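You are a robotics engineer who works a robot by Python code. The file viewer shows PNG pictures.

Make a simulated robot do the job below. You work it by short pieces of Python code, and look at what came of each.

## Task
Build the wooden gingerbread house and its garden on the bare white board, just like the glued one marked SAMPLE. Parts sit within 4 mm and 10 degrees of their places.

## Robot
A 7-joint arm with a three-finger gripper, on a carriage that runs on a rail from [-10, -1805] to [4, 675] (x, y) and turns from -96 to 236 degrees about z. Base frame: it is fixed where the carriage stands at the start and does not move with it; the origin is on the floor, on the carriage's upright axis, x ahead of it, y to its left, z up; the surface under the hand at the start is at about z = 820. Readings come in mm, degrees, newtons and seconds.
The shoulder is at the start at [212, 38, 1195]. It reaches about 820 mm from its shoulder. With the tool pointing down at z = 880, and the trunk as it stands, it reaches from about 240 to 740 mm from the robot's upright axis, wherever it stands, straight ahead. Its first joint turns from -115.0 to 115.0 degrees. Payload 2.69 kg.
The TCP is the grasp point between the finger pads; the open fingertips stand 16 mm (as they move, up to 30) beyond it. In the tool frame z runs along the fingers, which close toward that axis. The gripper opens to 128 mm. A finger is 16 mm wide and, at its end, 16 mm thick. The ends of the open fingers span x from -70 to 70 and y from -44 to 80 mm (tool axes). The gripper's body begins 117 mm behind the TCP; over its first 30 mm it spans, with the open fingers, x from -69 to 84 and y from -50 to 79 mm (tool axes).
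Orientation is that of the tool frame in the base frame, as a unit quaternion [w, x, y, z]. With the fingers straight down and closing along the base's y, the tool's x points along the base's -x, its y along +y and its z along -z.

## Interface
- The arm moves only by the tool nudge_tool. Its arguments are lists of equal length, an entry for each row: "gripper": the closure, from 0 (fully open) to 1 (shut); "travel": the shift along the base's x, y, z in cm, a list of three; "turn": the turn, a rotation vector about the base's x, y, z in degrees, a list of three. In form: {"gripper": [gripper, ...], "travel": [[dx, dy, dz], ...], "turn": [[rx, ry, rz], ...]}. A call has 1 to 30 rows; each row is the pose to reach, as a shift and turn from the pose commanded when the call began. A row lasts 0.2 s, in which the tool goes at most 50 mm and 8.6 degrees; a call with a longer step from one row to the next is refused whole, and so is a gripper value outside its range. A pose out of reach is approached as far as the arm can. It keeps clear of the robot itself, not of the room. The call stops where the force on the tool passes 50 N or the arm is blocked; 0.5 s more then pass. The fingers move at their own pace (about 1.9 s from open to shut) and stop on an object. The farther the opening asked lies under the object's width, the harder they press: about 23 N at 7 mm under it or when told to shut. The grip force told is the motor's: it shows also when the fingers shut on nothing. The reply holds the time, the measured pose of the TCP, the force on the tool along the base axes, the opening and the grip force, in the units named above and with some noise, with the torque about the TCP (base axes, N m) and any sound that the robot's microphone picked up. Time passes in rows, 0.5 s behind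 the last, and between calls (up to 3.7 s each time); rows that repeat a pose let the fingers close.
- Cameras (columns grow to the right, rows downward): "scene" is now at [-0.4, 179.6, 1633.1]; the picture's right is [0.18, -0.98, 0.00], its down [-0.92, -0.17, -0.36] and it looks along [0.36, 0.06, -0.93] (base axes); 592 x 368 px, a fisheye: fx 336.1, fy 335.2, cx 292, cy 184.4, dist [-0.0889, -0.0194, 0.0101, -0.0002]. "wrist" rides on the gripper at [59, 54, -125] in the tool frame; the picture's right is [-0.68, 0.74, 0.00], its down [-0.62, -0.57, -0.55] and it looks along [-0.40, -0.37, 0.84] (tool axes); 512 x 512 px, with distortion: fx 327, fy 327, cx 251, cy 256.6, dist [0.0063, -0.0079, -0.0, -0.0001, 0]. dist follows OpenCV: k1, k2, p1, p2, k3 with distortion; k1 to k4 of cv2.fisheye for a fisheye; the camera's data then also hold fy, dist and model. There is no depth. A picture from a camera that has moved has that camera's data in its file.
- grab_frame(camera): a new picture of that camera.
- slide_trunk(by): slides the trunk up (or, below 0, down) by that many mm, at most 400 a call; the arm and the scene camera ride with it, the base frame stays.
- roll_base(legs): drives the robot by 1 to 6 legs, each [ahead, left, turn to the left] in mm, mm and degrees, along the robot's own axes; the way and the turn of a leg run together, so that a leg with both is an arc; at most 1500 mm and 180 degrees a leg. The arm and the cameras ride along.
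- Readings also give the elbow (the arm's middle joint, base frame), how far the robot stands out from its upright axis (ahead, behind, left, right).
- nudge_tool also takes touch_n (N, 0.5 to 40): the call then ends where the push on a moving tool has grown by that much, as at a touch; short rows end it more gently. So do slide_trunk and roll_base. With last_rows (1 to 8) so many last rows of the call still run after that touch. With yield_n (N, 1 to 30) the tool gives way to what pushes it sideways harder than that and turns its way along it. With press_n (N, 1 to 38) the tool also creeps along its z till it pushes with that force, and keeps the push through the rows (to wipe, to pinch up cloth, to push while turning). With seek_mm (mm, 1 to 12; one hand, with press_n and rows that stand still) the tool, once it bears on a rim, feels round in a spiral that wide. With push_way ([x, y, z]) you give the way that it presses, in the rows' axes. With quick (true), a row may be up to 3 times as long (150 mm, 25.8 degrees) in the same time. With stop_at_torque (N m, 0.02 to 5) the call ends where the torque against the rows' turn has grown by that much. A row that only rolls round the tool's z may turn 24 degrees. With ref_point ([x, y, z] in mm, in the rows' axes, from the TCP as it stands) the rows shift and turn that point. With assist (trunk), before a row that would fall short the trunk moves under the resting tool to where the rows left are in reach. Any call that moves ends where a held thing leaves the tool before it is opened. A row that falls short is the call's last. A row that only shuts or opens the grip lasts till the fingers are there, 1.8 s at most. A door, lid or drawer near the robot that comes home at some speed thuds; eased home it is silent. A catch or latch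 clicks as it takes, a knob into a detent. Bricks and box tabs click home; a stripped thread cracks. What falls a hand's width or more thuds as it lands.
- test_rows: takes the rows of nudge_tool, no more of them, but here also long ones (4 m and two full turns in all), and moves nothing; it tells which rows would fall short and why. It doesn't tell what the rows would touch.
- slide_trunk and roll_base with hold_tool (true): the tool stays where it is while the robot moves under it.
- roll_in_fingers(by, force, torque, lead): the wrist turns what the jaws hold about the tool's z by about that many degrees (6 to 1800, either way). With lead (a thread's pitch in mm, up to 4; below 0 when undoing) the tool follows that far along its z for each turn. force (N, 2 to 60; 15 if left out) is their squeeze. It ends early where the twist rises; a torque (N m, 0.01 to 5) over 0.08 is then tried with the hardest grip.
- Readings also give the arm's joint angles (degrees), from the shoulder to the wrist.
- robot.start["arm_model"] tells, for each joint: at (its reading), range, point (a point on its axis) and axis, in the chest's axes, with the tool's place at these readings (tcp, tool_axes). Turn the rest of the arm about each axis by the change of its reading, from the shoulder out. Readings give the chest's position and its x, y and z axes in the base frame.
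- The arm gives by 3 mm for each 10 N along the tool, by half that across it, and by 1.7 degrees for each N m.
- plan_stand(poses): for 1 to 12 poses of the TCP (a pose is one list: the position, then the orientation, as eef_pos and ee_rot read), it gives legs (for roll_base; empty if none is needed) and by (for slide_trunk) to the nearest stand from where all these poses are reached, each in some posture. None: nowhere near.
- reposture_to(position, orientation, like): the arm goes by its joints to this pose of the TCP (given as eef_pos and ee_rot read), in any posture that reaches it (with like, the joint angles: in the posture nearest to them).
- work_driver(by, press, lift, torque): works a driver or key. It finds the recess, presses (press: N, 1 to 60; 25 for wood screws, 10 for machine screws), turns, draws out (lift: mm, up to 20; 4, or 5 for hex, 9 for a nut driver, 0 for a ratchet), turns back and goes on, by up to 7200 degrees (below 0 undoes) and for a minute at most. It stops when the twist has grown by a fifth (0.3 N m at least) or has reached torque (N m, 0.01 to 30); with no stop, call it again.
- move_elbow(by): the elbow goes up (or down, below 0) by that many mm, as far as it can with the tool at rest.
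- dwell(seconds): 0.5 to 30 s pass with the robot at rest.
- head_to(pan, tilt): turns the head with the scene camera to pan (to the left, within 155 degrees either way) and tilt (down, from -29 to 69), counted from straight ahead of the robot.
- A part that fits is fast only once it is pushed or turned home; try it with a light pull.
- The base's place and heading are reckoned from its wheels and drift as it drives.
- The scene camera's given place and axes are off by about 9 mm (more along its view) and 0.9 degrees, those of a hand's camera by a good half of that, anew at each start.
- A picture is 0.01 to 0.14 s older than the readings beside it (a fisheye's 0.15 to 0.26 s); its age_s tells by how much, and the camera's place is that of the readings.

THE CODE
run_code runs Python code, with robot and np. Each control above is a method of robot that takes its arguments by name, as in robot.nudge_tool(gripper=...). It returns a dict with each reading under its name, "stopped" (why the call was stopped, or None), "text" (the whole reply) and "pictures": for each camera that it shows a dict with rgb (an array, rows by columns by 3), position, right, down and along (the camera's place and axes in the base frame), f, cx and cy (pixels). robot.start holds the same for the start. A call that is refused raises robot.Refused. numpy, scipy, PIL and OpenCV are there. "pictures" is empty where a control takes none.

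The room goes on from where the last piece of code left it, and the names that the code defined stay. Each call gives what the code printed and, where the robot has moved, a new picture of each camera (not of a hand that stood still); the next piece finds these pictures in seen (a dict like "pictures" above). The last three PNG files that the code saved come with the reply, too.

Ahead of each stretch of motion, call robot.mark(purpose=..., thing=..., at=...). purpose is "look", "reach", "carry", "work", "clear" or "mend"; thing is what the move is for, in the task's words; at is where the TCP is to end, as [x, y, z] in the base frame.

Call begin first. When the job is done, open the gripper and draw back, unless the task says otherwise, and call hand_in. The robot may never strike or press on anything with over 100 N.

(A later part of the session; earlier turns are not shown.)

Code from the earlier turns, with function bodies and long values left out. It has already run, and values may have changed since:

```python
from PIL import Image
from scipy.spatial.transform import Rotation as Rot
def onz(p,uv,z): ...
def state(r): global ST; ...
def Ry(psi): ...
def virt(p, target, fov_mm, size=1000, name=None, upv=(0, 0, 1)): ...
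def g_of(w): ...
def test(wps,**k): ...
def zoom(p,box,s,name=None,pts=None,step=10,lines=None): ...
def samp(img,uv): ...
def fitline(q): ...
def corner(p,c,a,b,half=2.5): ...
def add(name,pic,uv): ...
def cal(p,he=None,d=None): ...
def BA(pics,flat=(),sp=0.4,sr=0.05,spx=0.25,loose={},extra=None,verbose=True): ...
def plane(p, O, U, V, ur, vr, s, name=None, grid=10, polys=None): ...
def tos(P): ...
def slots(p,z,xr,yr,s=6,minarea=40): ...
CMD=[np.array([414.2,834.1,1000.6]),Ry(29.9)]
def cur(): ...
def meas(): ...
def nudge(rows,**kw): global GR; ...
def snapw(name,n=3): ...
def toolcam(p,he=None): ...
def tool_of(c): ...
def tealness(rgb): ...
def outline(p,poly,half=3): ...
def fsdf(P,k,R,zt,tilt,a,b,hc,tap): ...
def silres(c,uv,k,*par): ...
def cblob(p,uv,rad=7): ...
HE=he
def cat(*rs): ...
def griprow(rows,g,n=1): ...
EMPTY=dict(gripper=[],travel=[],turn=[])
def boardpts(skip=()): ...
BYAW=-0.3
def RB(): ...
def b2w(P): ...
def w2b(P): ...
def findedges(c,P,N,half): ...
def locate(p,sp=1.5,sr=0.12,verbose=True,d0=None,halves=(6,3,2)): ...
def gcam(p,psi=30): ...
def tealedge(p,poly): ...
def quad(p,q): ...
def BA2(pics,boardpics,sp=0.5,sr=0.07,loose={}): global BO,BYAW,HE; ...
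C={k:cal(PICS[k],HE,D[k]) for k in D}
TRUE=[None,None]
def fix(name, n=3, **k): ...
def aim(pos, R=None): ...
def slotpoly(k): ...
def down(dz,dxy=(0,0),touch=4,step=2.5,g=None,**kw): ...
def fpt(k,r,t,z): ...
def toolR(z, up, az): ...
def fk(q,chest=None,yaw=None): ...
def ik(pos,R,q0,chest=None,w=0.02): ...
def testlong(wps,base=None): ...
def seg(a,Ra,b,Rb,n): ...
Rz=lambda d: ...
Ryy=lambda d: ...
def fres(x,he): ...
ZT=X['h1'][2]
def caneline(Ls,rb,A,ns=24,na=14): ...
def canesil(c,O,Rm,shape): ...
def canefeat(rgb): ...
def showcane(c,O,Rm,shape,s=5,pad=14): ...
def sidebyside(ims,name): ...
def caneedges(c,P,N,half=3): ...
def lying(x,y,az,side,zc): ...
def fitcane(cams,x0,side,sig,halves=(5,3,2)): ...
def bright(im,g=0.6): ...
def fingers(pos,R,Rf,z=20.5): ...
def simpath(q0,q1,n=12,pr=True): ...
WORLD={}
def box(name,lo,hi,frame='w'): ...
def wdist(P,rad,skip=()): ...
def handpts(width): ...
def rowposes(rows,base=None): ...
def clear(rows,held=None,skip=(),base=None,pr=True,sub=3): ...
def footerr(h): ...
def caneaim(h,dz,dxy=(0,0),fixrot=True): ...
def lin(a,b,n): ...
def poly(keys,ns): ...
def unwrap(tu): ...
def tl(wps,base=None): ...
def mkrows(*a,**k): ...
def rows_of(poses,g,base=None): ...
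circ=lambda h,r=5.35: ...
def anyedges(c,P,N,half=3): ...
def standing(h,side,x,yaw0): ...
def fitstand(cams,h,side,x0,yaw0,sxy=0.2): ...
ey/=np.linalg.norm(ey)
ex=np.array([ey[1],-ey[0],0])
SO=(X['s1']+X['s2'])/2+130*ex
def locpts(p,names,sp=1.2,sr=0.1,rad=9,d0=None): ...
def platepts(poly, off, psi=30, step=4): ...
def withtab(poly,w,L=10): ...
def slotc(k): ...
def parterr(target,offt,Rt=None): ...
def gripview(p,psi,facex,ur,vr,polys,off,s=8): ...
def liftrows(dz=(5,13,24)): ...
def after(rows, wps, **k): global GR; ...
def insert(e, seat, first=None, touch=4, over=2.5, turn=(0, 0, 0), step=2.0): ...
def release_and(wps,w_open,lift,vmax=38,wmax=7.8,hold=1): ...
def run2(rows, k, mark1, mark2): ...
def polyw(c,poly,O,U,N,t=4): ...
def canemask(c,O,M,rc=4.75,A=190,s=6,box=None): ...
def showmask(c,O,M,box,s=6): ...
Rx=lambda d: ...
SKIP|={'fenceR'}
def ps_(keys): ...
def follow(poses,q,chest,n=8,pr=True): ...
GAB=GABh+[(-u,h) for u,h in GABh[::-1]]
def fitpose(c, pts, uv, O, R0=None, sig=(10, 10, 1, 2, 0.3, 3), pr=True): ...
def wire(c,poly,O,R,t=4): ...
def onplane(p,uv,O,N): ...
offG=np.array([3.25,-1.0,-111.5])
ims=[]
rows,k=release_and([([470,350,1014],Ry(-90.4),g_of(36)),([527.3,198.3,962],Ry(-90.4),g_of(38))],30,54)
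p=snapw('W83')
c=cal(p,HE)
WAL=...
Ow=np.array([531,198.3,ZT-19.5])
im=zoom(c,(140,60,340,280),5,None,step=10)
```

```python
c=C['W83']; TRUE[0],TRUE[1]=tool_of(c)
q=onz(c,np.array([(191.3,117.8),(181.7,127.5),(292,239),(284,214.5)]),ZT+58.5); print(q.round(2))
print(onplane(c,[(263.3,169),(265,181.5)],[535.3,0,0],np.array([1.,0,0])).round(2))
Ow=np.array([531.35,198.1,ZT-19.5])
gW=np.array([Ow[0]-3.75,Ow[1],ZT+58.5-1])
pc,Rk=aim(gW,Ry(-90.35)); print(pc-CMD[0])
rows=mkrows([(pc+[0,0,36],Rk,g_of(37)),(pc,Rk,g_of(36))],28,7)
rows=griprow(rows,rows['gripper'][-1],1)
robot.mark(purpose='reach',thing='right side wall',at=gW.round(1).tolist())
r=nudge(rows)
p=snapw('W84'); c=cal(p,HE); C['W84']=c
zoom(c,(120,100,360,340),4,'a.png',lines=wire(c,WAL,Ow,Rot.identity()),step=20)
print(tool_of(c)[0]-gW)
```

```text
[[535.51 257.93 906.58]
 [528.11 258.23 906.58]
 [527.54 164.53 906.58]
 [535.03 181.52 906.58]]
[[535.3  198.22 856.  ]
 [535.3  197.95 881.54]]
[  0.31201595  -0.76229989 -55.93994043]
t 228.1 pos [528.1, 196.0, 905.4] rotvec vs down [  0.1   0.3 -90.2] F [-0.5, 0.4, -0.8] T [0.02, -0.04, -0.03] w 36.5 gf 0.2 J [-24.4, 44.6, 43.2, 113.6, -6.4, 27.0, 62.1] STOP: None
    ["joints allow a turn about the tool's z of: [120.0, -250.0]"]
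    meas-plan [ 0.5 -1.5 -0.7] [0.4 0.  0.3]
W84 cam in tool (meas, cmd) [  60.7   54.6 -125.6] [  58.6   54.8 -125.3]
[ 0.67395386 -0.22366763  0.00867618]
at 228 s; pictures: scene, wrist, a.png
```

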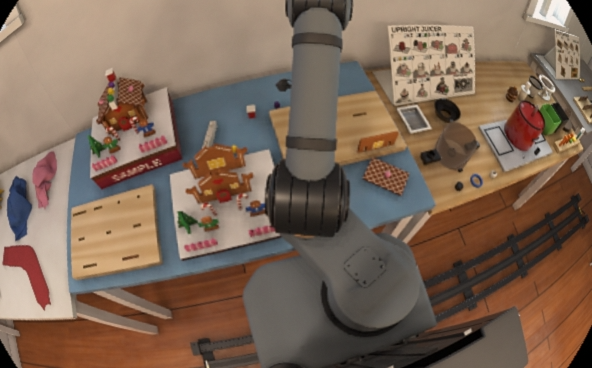

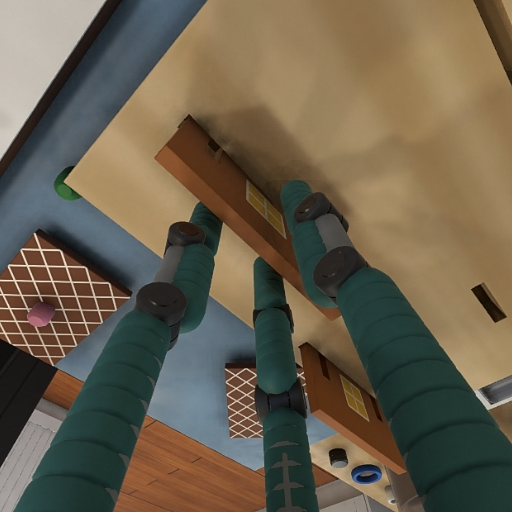

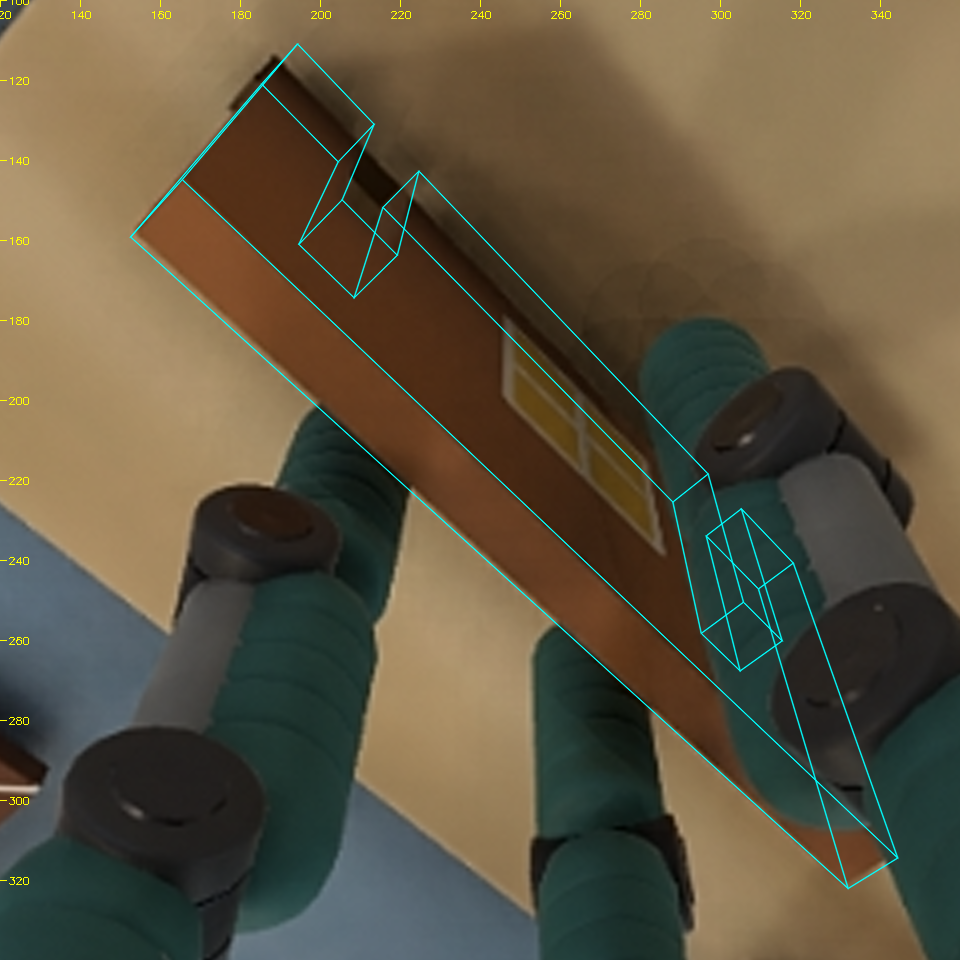

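```python
robot.mark(purpose='reach',thing='right side wall',at=gW.round(1).tolist())
r=nudge(griprow(EMPTY,1.0,2))
p=snapw('W85'); C['W85']=cal(p,HE)
offW=np.array([3.75,0,-77.0]); oW=Ry(-90).inv().apply(offW)
held=platepts(WAL,offW,-90)
RW=Ry(BYAW); TWr=b2w([55,-55.5,0]); seatW=TWr-RW.apply(oW); hov=seatW+[0,0,102]; print(seatW,hov)
rows=after(liftrows((4,12,22,34)),[([515,235,985],Ry(-68),1),(hov+[2,-35,10],Ry(-6),1),(hov,RW,1)],vmax=38,wmax=7.8)
rows=griprow(rows,1,1)
cl=clear(rows,held,skip=('wall1',)); t=robot.test_rows(**rows)['text']; print(t)
assert 13<ST['width']<17.5 and t.startswith('every') and min(o[0] for o in cl[3:])>-9
```

```text
t 229.3 pos [528.2, 196.0, 905.3] rotvec vs down [  0.1   0.3 -90.2] F [0.5, -0.4, -0.2] T [-0.02, 0.02, -0.01] w 15.4 gf 23.3 J [-24.4, 44.7, 43.2, 113.7, -6.3, 26.9, 62.1] STOP: None
    ['mean force: [-0.25, 0.12, 0.08]', "joints allow a turn about the tool's z of: [120.0, -250.0]"]
    meas-plan [ 0.6 -1.5 -0.8] [0.4 0.  0.3]
W85 cam in tool (meas, cmd) [  60.8   54.5 -125.6] [  58.7   54.8 -125.2]
[477.09918122 409.11607493 918.9045976 ] [ 477.09918122  409.11607493 1020.9045976 ]
clearance [(-17.6, 'trayR', 'held'), (-16.4, 'trayR', 'held'), (-7.7, 'trayR', 'held'), (2.9, 'trayR', 'held'), (13.7, 'trayR', 'held'), 24, 39, 53, 61, 53, 38, 25, 17, 15, 16, (5.6, 'gFm', 'held'), (-3.6, 'gFm', 'held'), (-3.3, 'gFm', 'held')]
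every row is in reach
at 229 s; pictures: scene, wrist
```

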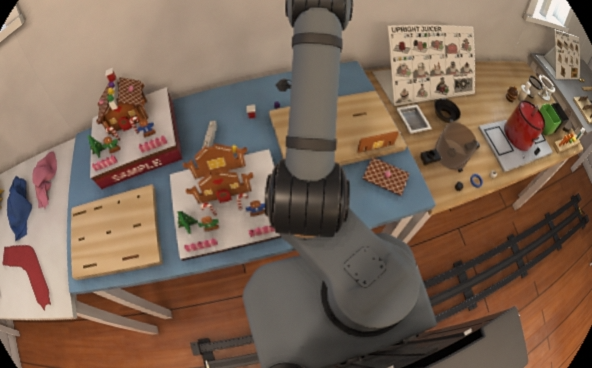

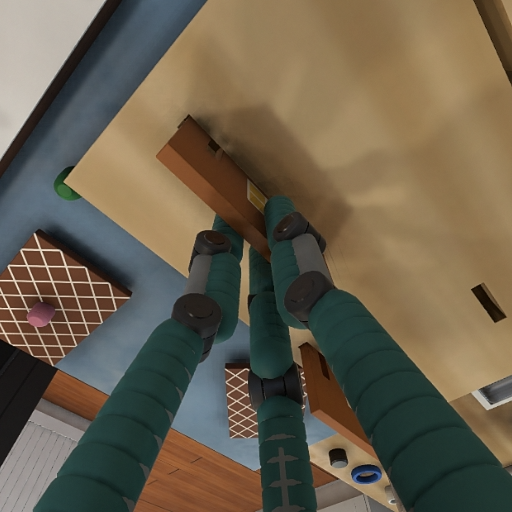

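```python
hov=seatW+[0,0,104]
rows=after(liftrows((4,12,22,34)),[([515,235,985],Ry(-68),1),(hov+[2,-35,10],Ry(-6),1),(hov,RW,1)],vmax=38,wmax=7.8)
rows=griprow(rows,1,1)
robot.mark(purpose='carry',thing='right side wall',at=seatW.round(1).tolist())
r=nudge(rows)
c=fix('W86',sp=2,sr=0.2)
e=parterr(TWr,oW,RW)
Oh=TRUE[0]+TRUE[1].apply(oW); Rh=TRUE[1]*Ry(-90).inv()
zoom(c,(60,40,420,400),2.8,'a.png',lines=wire(c,WAL,Oh,Rh)[:2]+wire(c,GAB,slotc('front'),RB())[:2]+wire(c,GAB,slotc('back'),RB())[:2],step=20)
im=plane(c,Oh+Rh.apply([4,0,0]),Rh.apply([0,-1,0]),Rh.apply([0,0,1]),(-75,75),(-15,90),6.5,'b.png',polys=[WAL])
```

```text
t 233.3 pos [477.1, 408.8, 1022.7] rotvec vs down [ 0.2  0.  -0.3] F [0.4, -1.0, -0.3] T [0.03, 0.0, 0.0] w 15.4 gf 22.5 J [-33.4, 19.6, 17.5, 124.1, -11.1, 44.6, 1.4] STOP: None
    ["joints allow a turn about the tool's z of: [180.0, -190.0]"]
    meas-plan [ 0.  -0.3 -0.2] [ 0.2 -0.   0. ]
W86 cam in tool (meas, cmd) [  58.1   55.5 -126.1] [  58.1   54.6 -126.1]
locate: n 38 mad 0.04 d [-0.42 -0.67 -0.63 -0.1   0.07 -0.1  -0.01] tool [ 477.47  409.22 1022.73] [ 0.27  0.07 -0.27]
part-target [  0.28   0.47 103.84] [0.27 0.07 0.07]
at 233 s; pictures: scene, wrist, a.png, b.png
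```

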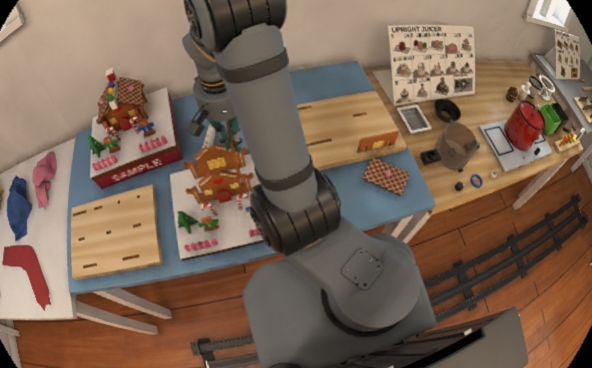

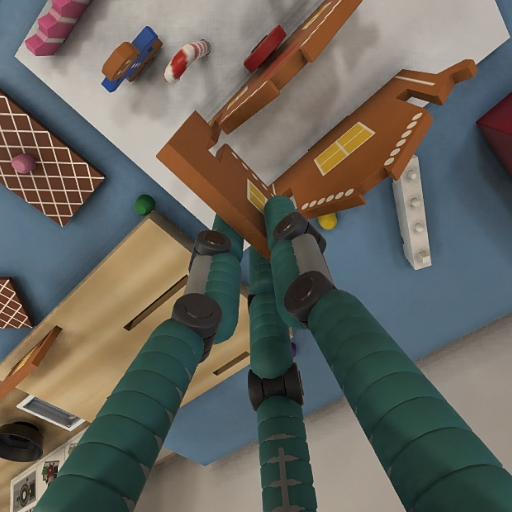

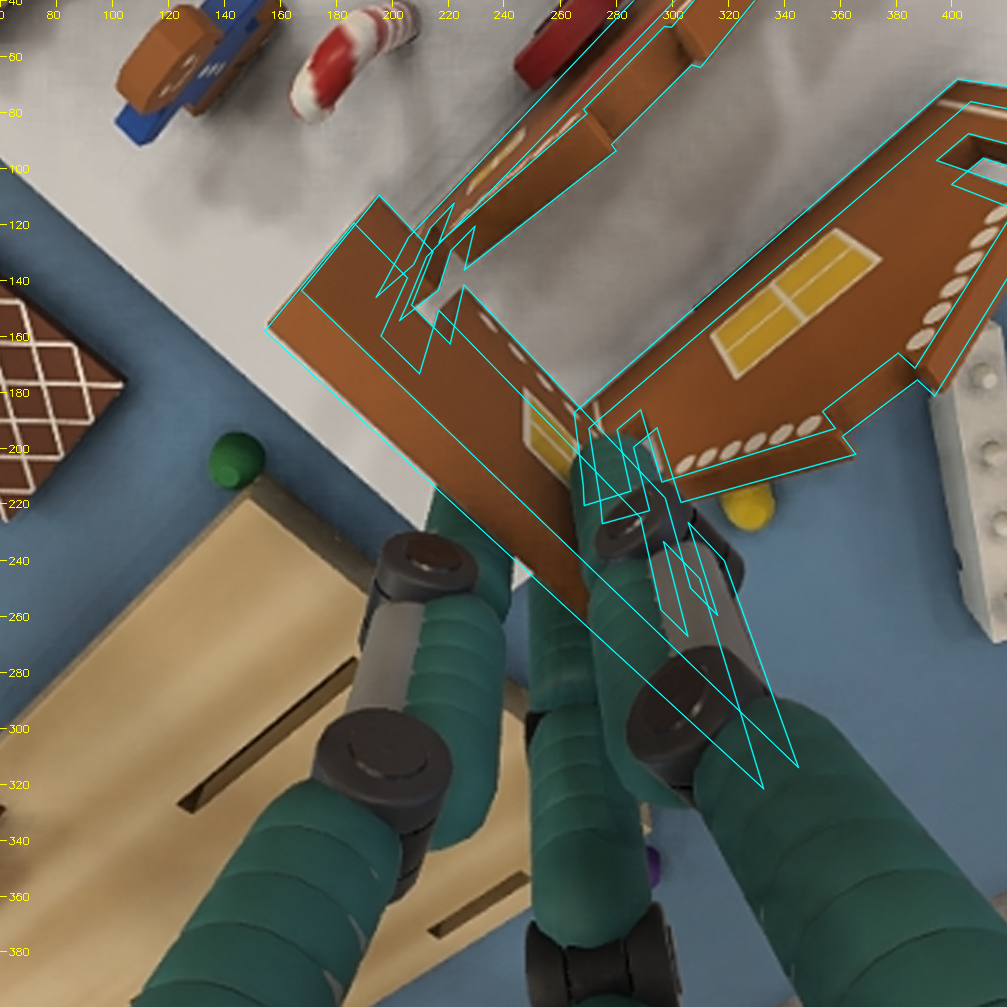

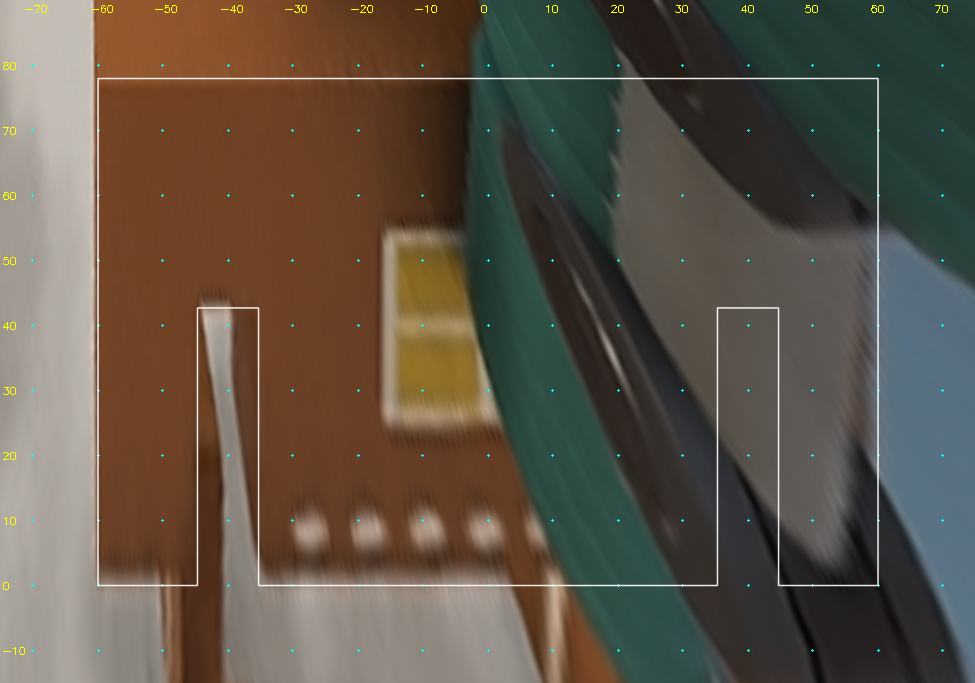

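```python
offW=np.array([3.75,0.4,-77.0]); oW=Ry(-90).inv().apply(offW)
zs=list(np.arange(4.9,99,4.9))+[100.5,103,105,106.5]
rows=dict(gripper=[1.0]*len(zs),travel=[[0.01,-0.03,-z/10] for z in zs],turn=[[-0.15,0,0]]*len(zs))
r=nudge(rows,touch_n=4)
c=fix('W87',sp=2,sr=0.2)
e=parterr(TWr,oW,RW)
Oh=TRUE[0]+TRUE[1].apply(oW); Rh=TRUE[1]*Ry(-90).inv()
zoom(c,(60,0,420,360),2.8,'a.png',lines=wire(c,WAL,Oh,Rh)[:2]+wire(c,GAB,slotc('front'),RB())[:2]+wire(c,GAB,slotc('back'),RB())[:2],step=20)
```

```text
t 236.6 pos [478.6, 407.9, 962.0] rotvec vs down [-0.3  0.2 -0.2] F [-0.5, -0.1, -0.9] T [-0.04, 0.0, -0.01] w 15.4 gf 23.2 J [-34.5, 21.0, 27.5, 127.3, -7.8, 29.5, 5.9] STOP: stopped in row 14: the force on the tool changed by as much as was asked; the commanded pose now lies on the row's line, as far along as the tool got
    ["joints allow a turn about the tool's z of: [180.0, -190.0]", "stopped in row 14: the force on the tool changed by as much as was asked; the commanded pose now lies on the row's line, as far along as the tool got"]
    meas-plan [ 1.4 -0.9 45.6] [-0.2  0.2  0.1]
W87 cam in tool (meas, cmd) [  59.3   53.9 -126.2] [  58.9   54.2 -126.2]
locate: n 23 mad 0.03 d [ 0.03  0.67 -0.34  0.02 -0.08 -0.16  0.01] tool [478.2  408.08 962.47] [-0.23  0.22 -0.37]
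part-target [ 0.41 -1.34 43.55] [-0.23  0.22 -0.03]
at 237 s; pictures: scene, wrist, a.png
```

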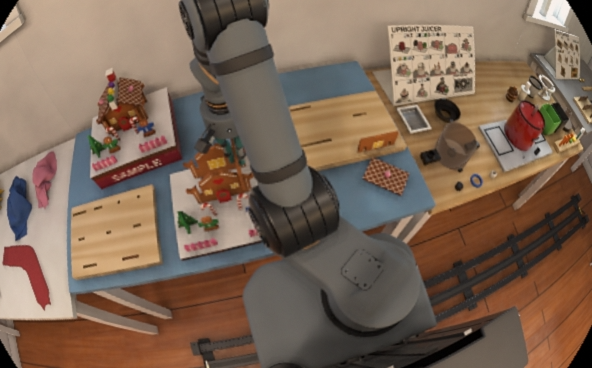

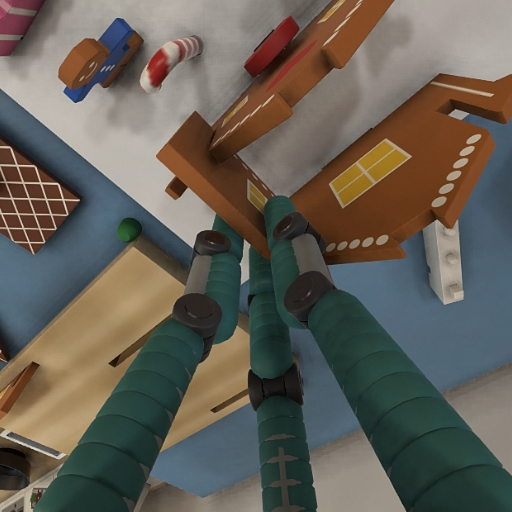

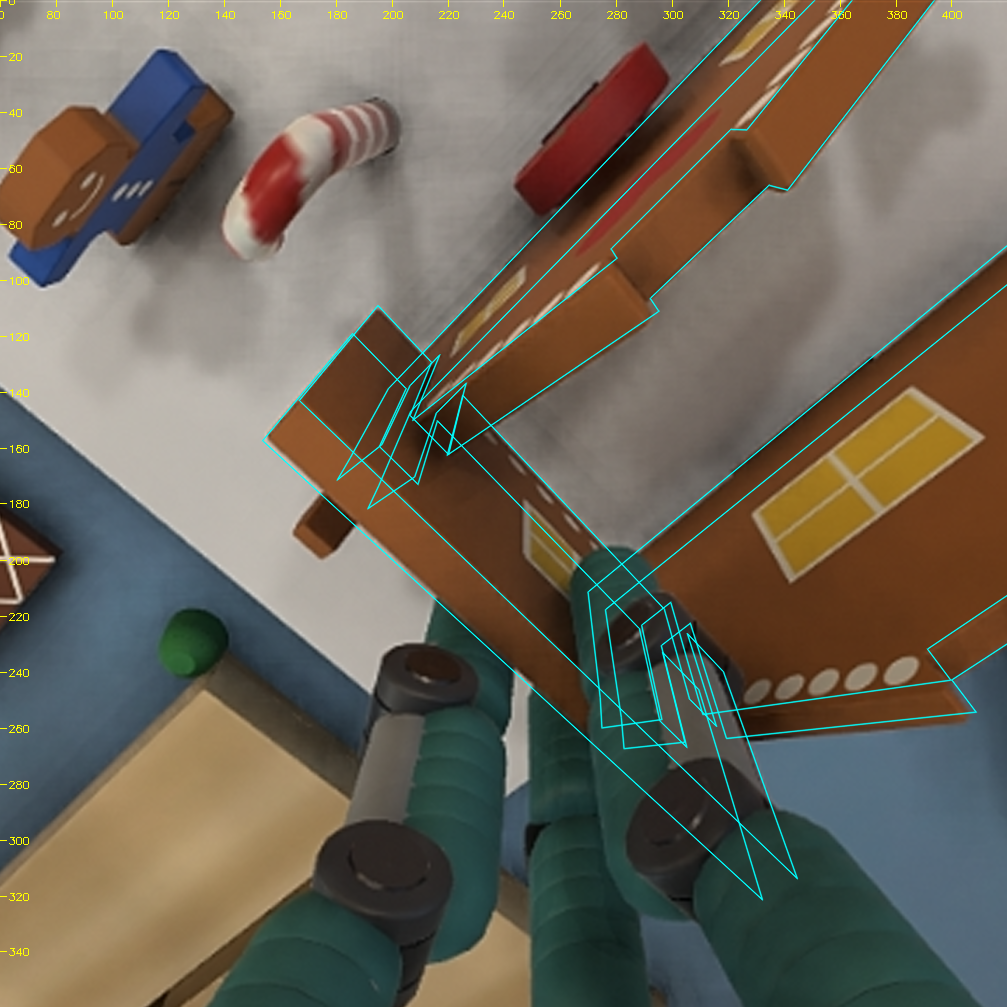

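```python
zs=[-0.3,-0.3,2,4.5,8]+list(np.arange(12.5,41,4.6))+[42.5,44.5,46]
rows=dict(gripper=[1.0]*len(zs),travel=[[-0.05,0.135,-z/10] for z in zs],turn=[[0.1,0,0]]*len(zs))
r=nudge(rows,touch_n=5)
c=fix('W88',sp=2,sr=0.2)
e=parterr(TWr,oW,RW)
Oh=TRUE[0]+TRUE[1].apply(oW); Rh=TRUE[1]*Ry(-90).inv()
zoom(c,(60,0,420,360),2.8,'a.png',lines=wire(c,WAL,Oh,Rh)[:2]+wire(c,GAB,slotc('front'),RB())[:2]+wire(c,GAB,slotc('back'),RB())[:2],step=20)
```

```text
t 240.4 pos [478.2, 410.3, 919.2] rotvec vs down [-0.3  0.2 -0.2] F [-0.6, -0.5, -0.1] T [-0.01, 0.0, -0.01] w 15.4 gf 23.0 J [-35.4, 22.0, 35.7, 127.9, -5.3, 19.2, 8.6] STOP: stopped in row 15: the force on the tool changed by as much as was asked; the commanded pose now lies on the row's line, as far along as the tool got
    ["joints allow a turn about the tool's z of: [180.0, -200.0]", "stopped in row 15: the force on the tool changed by as much as was asked; the commanded pose now lies on the row's line, as far along as the tool got"]
    meas-plan [0.1 1.1 3.2] [-0.3  0.2  0.1]
W88 cam in tool (meas, cmd) [  59.2   54.  -125.4] [  58.8   54.5 -125.3]
locate: n 21 mad 0.06 d [-0.37  0.35 -0.5   0.01 -0.04 -0.08  0.  ] tool [477.51 410.24 918.72] [-0.25  0.23 -0.34]
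part-target [-0.29  0.79 -0.2 ] [-0.25  0.23  0.  ]
at 240 s; pictures: scene, wrist, a.png
```

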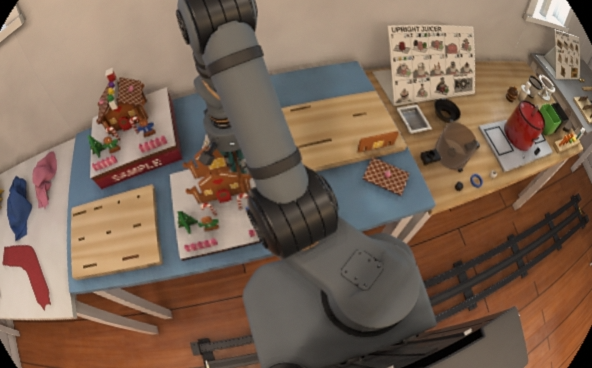

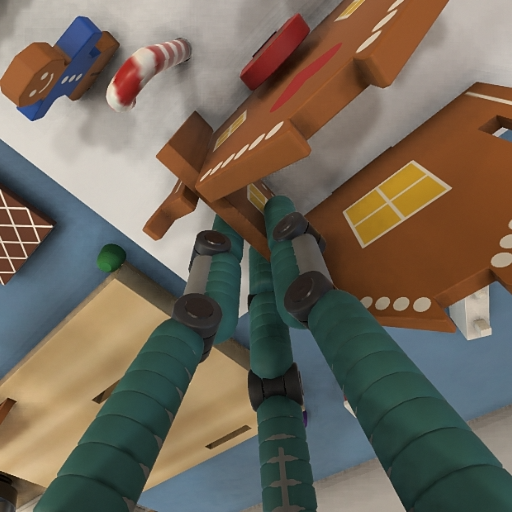

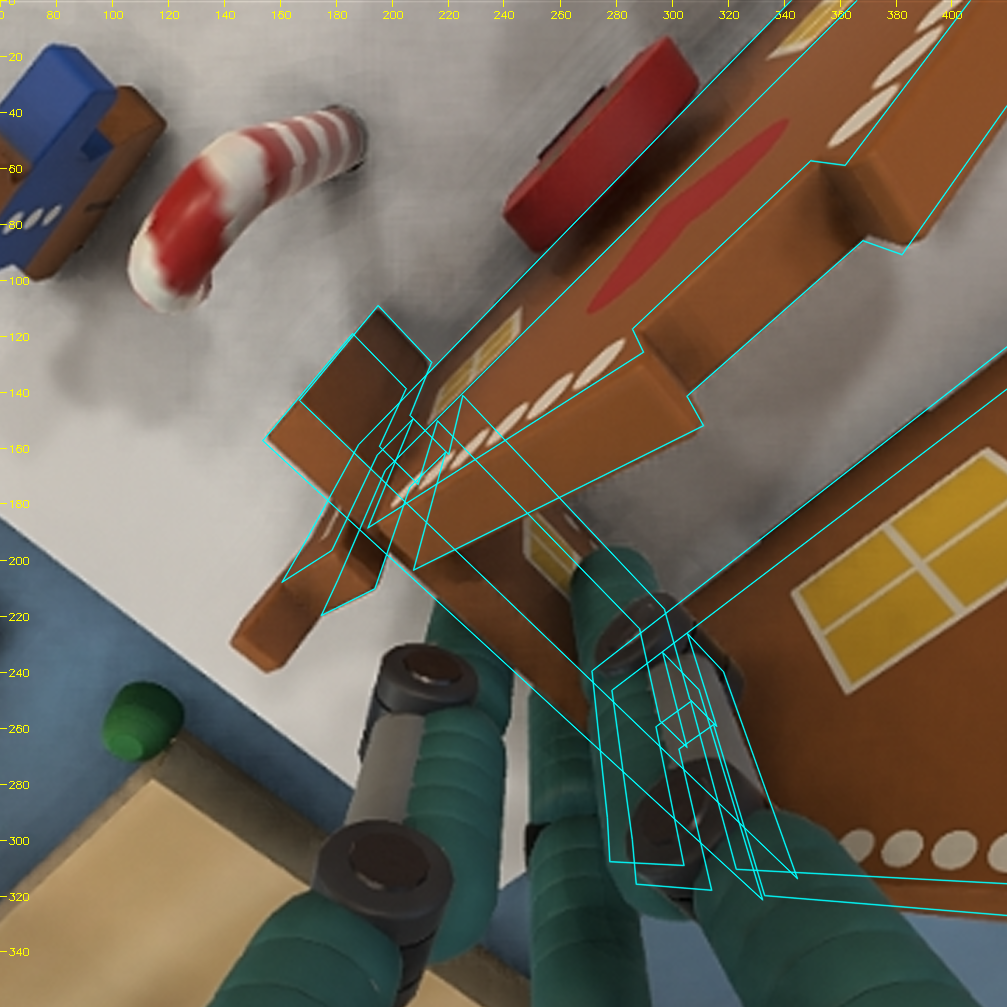

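```python
WORLD.pop('wall1'); box('wR',[-5,-59.5,0],[115,-51.5,78],'b')
CMD[0]=np.array([477.8,410.0,919.0])
rows,k=release_and([([474,340,985],Ry(4),g_of(32)),([463,18,962],Ry(29.6),g_of(38))],26,50)
clear(rows); print(robot.test_rows(**rows)['text'])
r=run2(rows,k,dict(purpose='clear',thing='right side wall',at=[477.8,410,969]),dict(purpose='reach',thing='left side wall',at=[463,18,906]))
p=snapw('W89'); c=cal(p,HE); C['W89']=c
Ow=np.array([466.5,18,ZT-19.5])
im=zoom(c,(120,100,400,260),4,None,step=10); Image.fromarray(bright(im,0.8)).save('a.png')
zoom(c,(120,100,400,260),4,'b.png',lines=wire(c,WAL,Ow,Rot.identity()))
```

```text
clearance [(1.4, 'wR', 'finger3'), (1.4, 'wR', 'finger3'), (1.4, 'wR', 'finger3'), (2.7, 'wR', 'finger2'), (11.3, 'gBm', 'finger3'), (14.8, 'gBm', 'finger3'), 26, 40, 56, 83, 100, 85, 54, 35, 33, 30, 29, 29]
every row is in reach
t 242.0 pos [477.4, 408.5, 969.3] rotvec vs down [ 0.   0.2 -0.5] F [0.3, -0.5, -1.1] T [0.0, 0.0, 0.02] w 26.1 gf 0.1 J [-34.3, 20.3, 26.3, 127.3, -8.1, 30.9, 6.0] STOP: None
    ["joints allow a turn about the tool's z of: [180.0, -190.0]"]
    meas-plan [-0.4 -1.5  0.3] [ 0.1  0.2 -0.1]
t 245.1 pos [463.2, 17.6, 961.3] rotvec vs down [ 0.   0.2 29.4] F [-0.3, -0.7, 0.2] T [0.03, -0.07, 0.04] w 37.9 gf 0.0 J [17.0, 19.2, 30.3, 121.3, -9.0, 33.2, -74.2] STOP: None
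    ["joints allow a turn about the tool's z of: [260.0, -110.0]"]
    meas-plan [ 0.2 -0.4 -0.7] [-0.1  0.2 -0.2]
W89 cam in tool (meas, cmd) [  57.9   54.5 -125.9] [  57.2   54.1 -125.5]
at 245 s; pictures: scene, wrist, a.png, b.png
```

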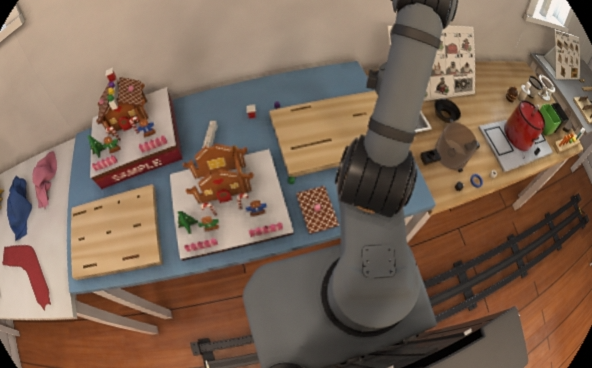

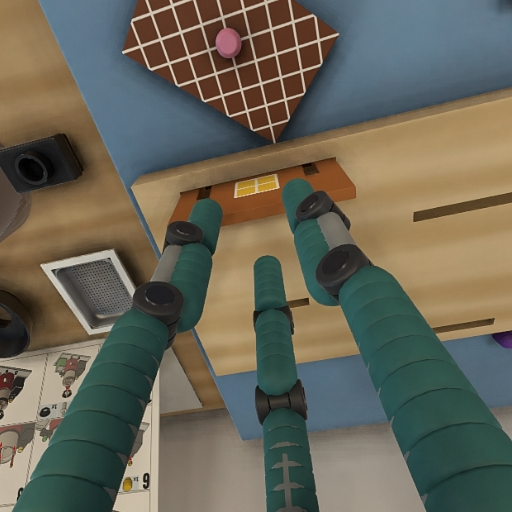

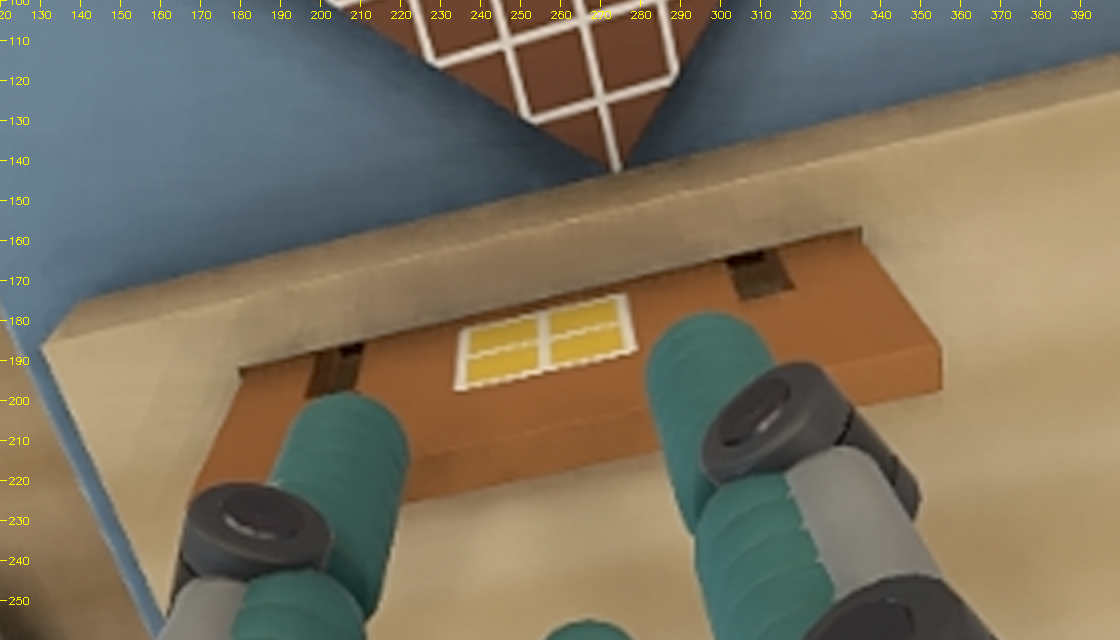

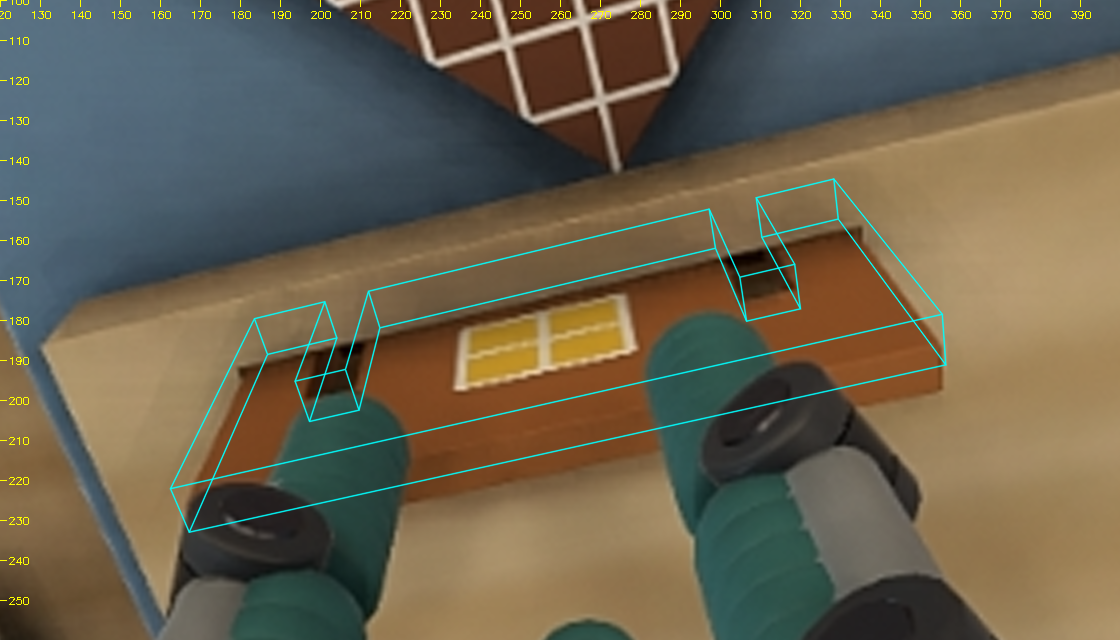

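```python
c=C['W89']; TRUE[0],TRUE[1]=tool_of(c); print(TRUE[0])
print(onz(c,np.array([(355,185.7),(355.3,197),(222,225),(223,214.3),(282,201.5)]),ZT+58.5).round(2))
print(onz(c,np.array([(335.3,156.5),(179.3,192)]),ZT).round(2))
print(onplane(c,[(255.3,178),(256.3,192),(233.5,197.5),(279,187.5),(318.5,172.3),(304,175)],[466.5,0,0],np.array([1.,0,0])).round(2))
pts_=[(-4,60,78),(4,60,78),(-4,15.7,54.5),(-4,-15.7,54.5),(-4,44.7,42.7),(-4,35.3,42.7),(-4,-44.7,42.7),(-4,15.7,24.5),(-4,-15.7,24.5)]
uv=[(355,185.7),(355.3,197),(279.3,187.5),(233.3,197.8),(318.5,172.3),(304,175),(196,199.3),(276.5,173),(234.7,182)]
Ow,Rw=fitpose(c,pts_,uv,np.array([470,18,ZT-19.5]),sig=(10,10,1,0.3,3,1))
print(Ow+Rw.apply([0,0,65]))
```

```text
[464.07879513  18.00610796 961.8905288 ]
[[466.89  77.43 906.58]
 [474.13  77.14 906.58]
 [473.3   -6.24 906.58]
 [466.3   -3.55 906.58]
 [466.56  33.64 906.58]]
[[466.52  78.73 848.08]
 [465.5  -43.09 848.08]]
[[466.5   17.82 853.94]
 [466.5   18.08 882.04]
 [466.5    2.13 882.53]
 [466.5   33.6  883.29]
 [466.5   61.97 872.25]
 [466.5   52.15 871.  ]]
fit O [470.96  17.7  827.28] turn [ 0.03 -0.07 -0.39] res [0.3 0.8 0.7 0.4 0.3 1.1 0.8 0.8 0.4]
[470.87834031  17.67171582 892.28190425]
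at 245 s; pictures: none, as the robot has not moved
```

```python
Ow=np.array([470.4,17.6,ZT-19.5]); gW=np.array([Ow[0]-3.75,Ow[1],ZT+57.5])
pc,Rk=aim(gW,Ry(29.6)); print(pc-CMD[0])
rows=mkrows([(pc+[0,0,38],Rk,g_of(37)),(pc,Rk,g_of(36))],28,7)
rows=griprow(rows,rows['gripper'][-1],1)
robot.mark(purpose='reach',thing='left side wall',at=gW.round(1).tolist())
r=nudge(rows)
p=snapw('W90'); c=cal(p,HE); C['W90']=c
zoom(c,(100,140,420,320),3.5,'a.png',lines=wire(c,WAL,Ow,Rz(-0.4)),step=20)
print(tool_of(c)[0]-gW)
```

```text
[  2.57120487  -0.40610796 -56.30865193]
t 246.2 pos [463.8, 18.0, 906.3] rotvec vs down [ 0.2 -0.2 29.8] F [0.6, -0.7, 0.5] T [0.0, 0.0, 0.03] w 35.9 gf 0.1 J [16.8, 20.0, 40.2, 121.8, -4.0, 20.8, -73.7] STOP: None
    ["joints allow a turn about the tool's z of: [260.0, -110.0]"]
    meas-plan [-1.8  0.4  0.6] [ 0.2  0.1 -0.1]
W90 cam in tool (meas, cmd) [  58.9   53.7 -125.5] [  60.3   54.5 -126.3]
[-2.33390286 -0.2851693   1.00465772]
at 246 s; pictures: scene, wrist, a.png
```

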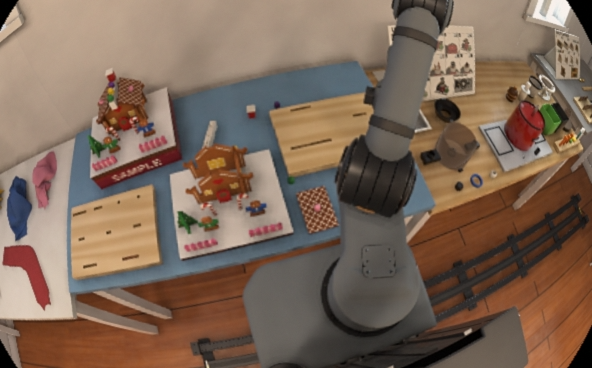

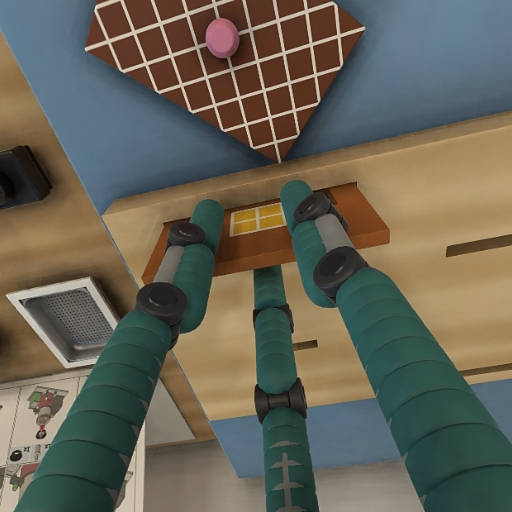

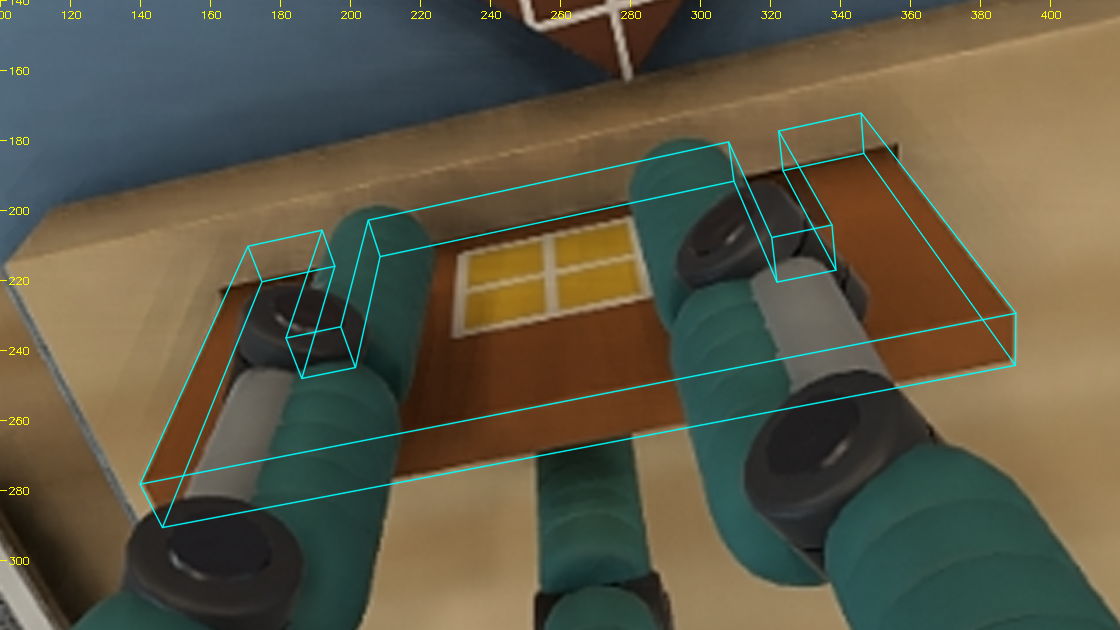

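```python
rows=dict(gripper=[g_of(28)],travel=[[0.2,0.02,-0.05]],turn=[[0,0,0]]); rows=griprow(rows,1.0,2)
r=nudge(rows)
p=snapw('W91'); c=cal(p,HE); C['W91']=c; print(tool_of(c)[0]-gW)
offW=np.array([3.75,0,-77.5]); oW=Ry(30).inv().apply(offW)
held=platepts(WAL,offW,30)
RW=Ry(-60+BYAW); TWl=b2w([55,55.5,0]); seatW=TWl-RW.apply(oW); hov=seatW+[0,0,104]; print(seatW,hov)
rows=after(liftrows((4,12,22,34)),[([470,100,990],Ry(12),1),([477,370,1068],Ry(-52),1),([477,490,1068],RW,1),(hov+[0,0,22],RW,1),(hov,RW,1)],vmax=40,wmax=7.8)
rows=griprow(rows,1,1)
cl=clear(rows,held,skip=('wall2',)); t=robot.test_rows(**rows)['text']; print(t)
```

```text
t 247.3 pos [466.1, 17.2, 906.4] rotvec vs down [ 0.2 -0.3 29.8] F [0.0, 0.2, 0.2] T [0.01, -0.01, 0.0] w 13.9 gf 22.7 J [16.7, 19.8, 40.4, 121.4, -4.1, 21.1, -73.5] STOP: None
    ['mean force: [-0.13, 0.05, -0.17]', "joints allow a turn about the tool's z of: [260.0, -110.0]"]
    meas-plan [-1.5 -0.6  1.2] [ 0.2 -0.  -0.1]
W91 cam in tool (meas, cmd) [  57.5   56.  -124.5] [  59.2   55.9 -125.7]
[-0.08900248  1.68906298 -0.06601037]
[477.81180996 527.61393213 919.4045976 ] [ 477.81180996  527.61393213 1023.4045976 ]
clearance [(-17.6, 'trayR', 'held'), (-17.7, 'trayR', 'held'), (-9.0, 'trayR', 'held'), (1.6, 'trayR', 'held'), (13.3, 'trayR', 'held'), 27, 47, 63, 72, 81, 90, 90, 72, 60, 56, 41, 21, 16, (11.2, 'gFt', 'held'), (6.2, 'gFt', 'held'), (-3.3, 'gFm', 'held'), (-3.3, 'gFm', 'held')]
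every row is in reach
at 247 s; pictures: scene, wrist
```

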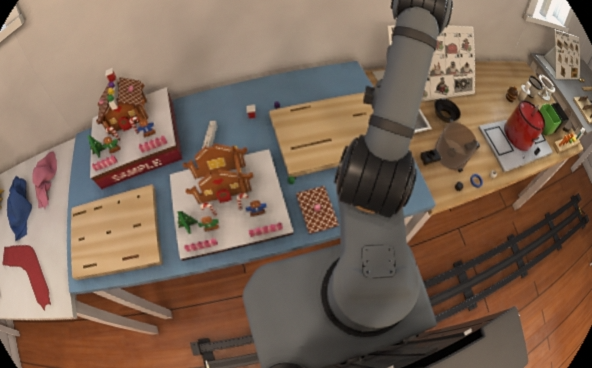

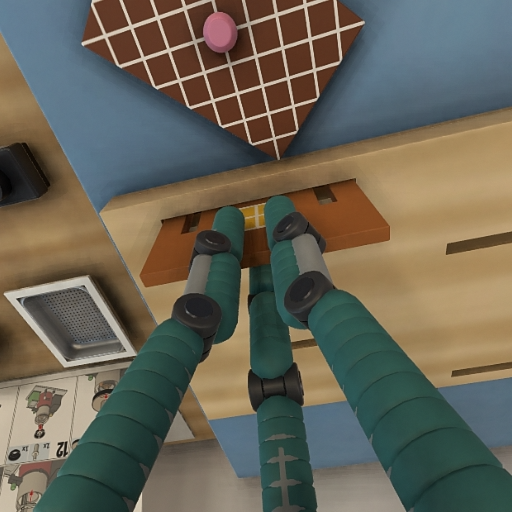

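```python
robot.mark(purpose='carry',thing='left side wall',at=seatW.round(1).tolist())
r=nudge(rows)
c=fix('W92',sp=2,sr=0.2)
e=parterr(TWl,oW,RW)
Oh=TRUE[0]+TRUE[1].apply(oW); Rh=TRUE[1]*Ry(30).inv()
zoom(c,(60,40,460,400),2.6,'a.png',lines=wire(c,WAL,Oh,Rh)[:2]+wire(c,GAB,slotc('front'),RB())[:2]+wire(c,GAB,slotc('back'),RB())[:2],step=20)
im=plane(c,Oh+Rh.apply([-4,0,0]),Rh.apply([0,-1,0]),Rh.apply([0,0,1]),(-75,75),(-15,90),6.5,'b.png',polys=[WAL])
```

```text
t 252.2 pos [476.8, 525.9, 1022.9] rotvec vs down [  0.1   0.1 -60.2] F [1.2, -0.1, -0.4] T [-0.02, -0.02, -0.05] w 13.9 gf 22.9 J [-48.1, 21.1, 25.8, 109.6, -13.3, 51.8, 72.6] STOP: None
    ["joints allow a turn about the tool's z of: [110.0, -260.0]"]
    meas-plan [-1.  -1.7 -0.5] [0.2 0.  0.2]
W92 cam in tool (meas, cmd) [  60.4   54.5 -124.7] [  59.3   52.5 -124.4]
locate: n 68 mad 0.07 d [ 1.24 -0.24 -0.2   0.01 -0.06 -0.07 -0.01] tool [ 477.44  527.12 1021.96] [  0.22   0.17 -60.09]
part-target [ -0.4   -0.14 102.54] [0.26 0.04 0.25]
at 252 s; pictures: scene, wrist, a.png, b.png
```

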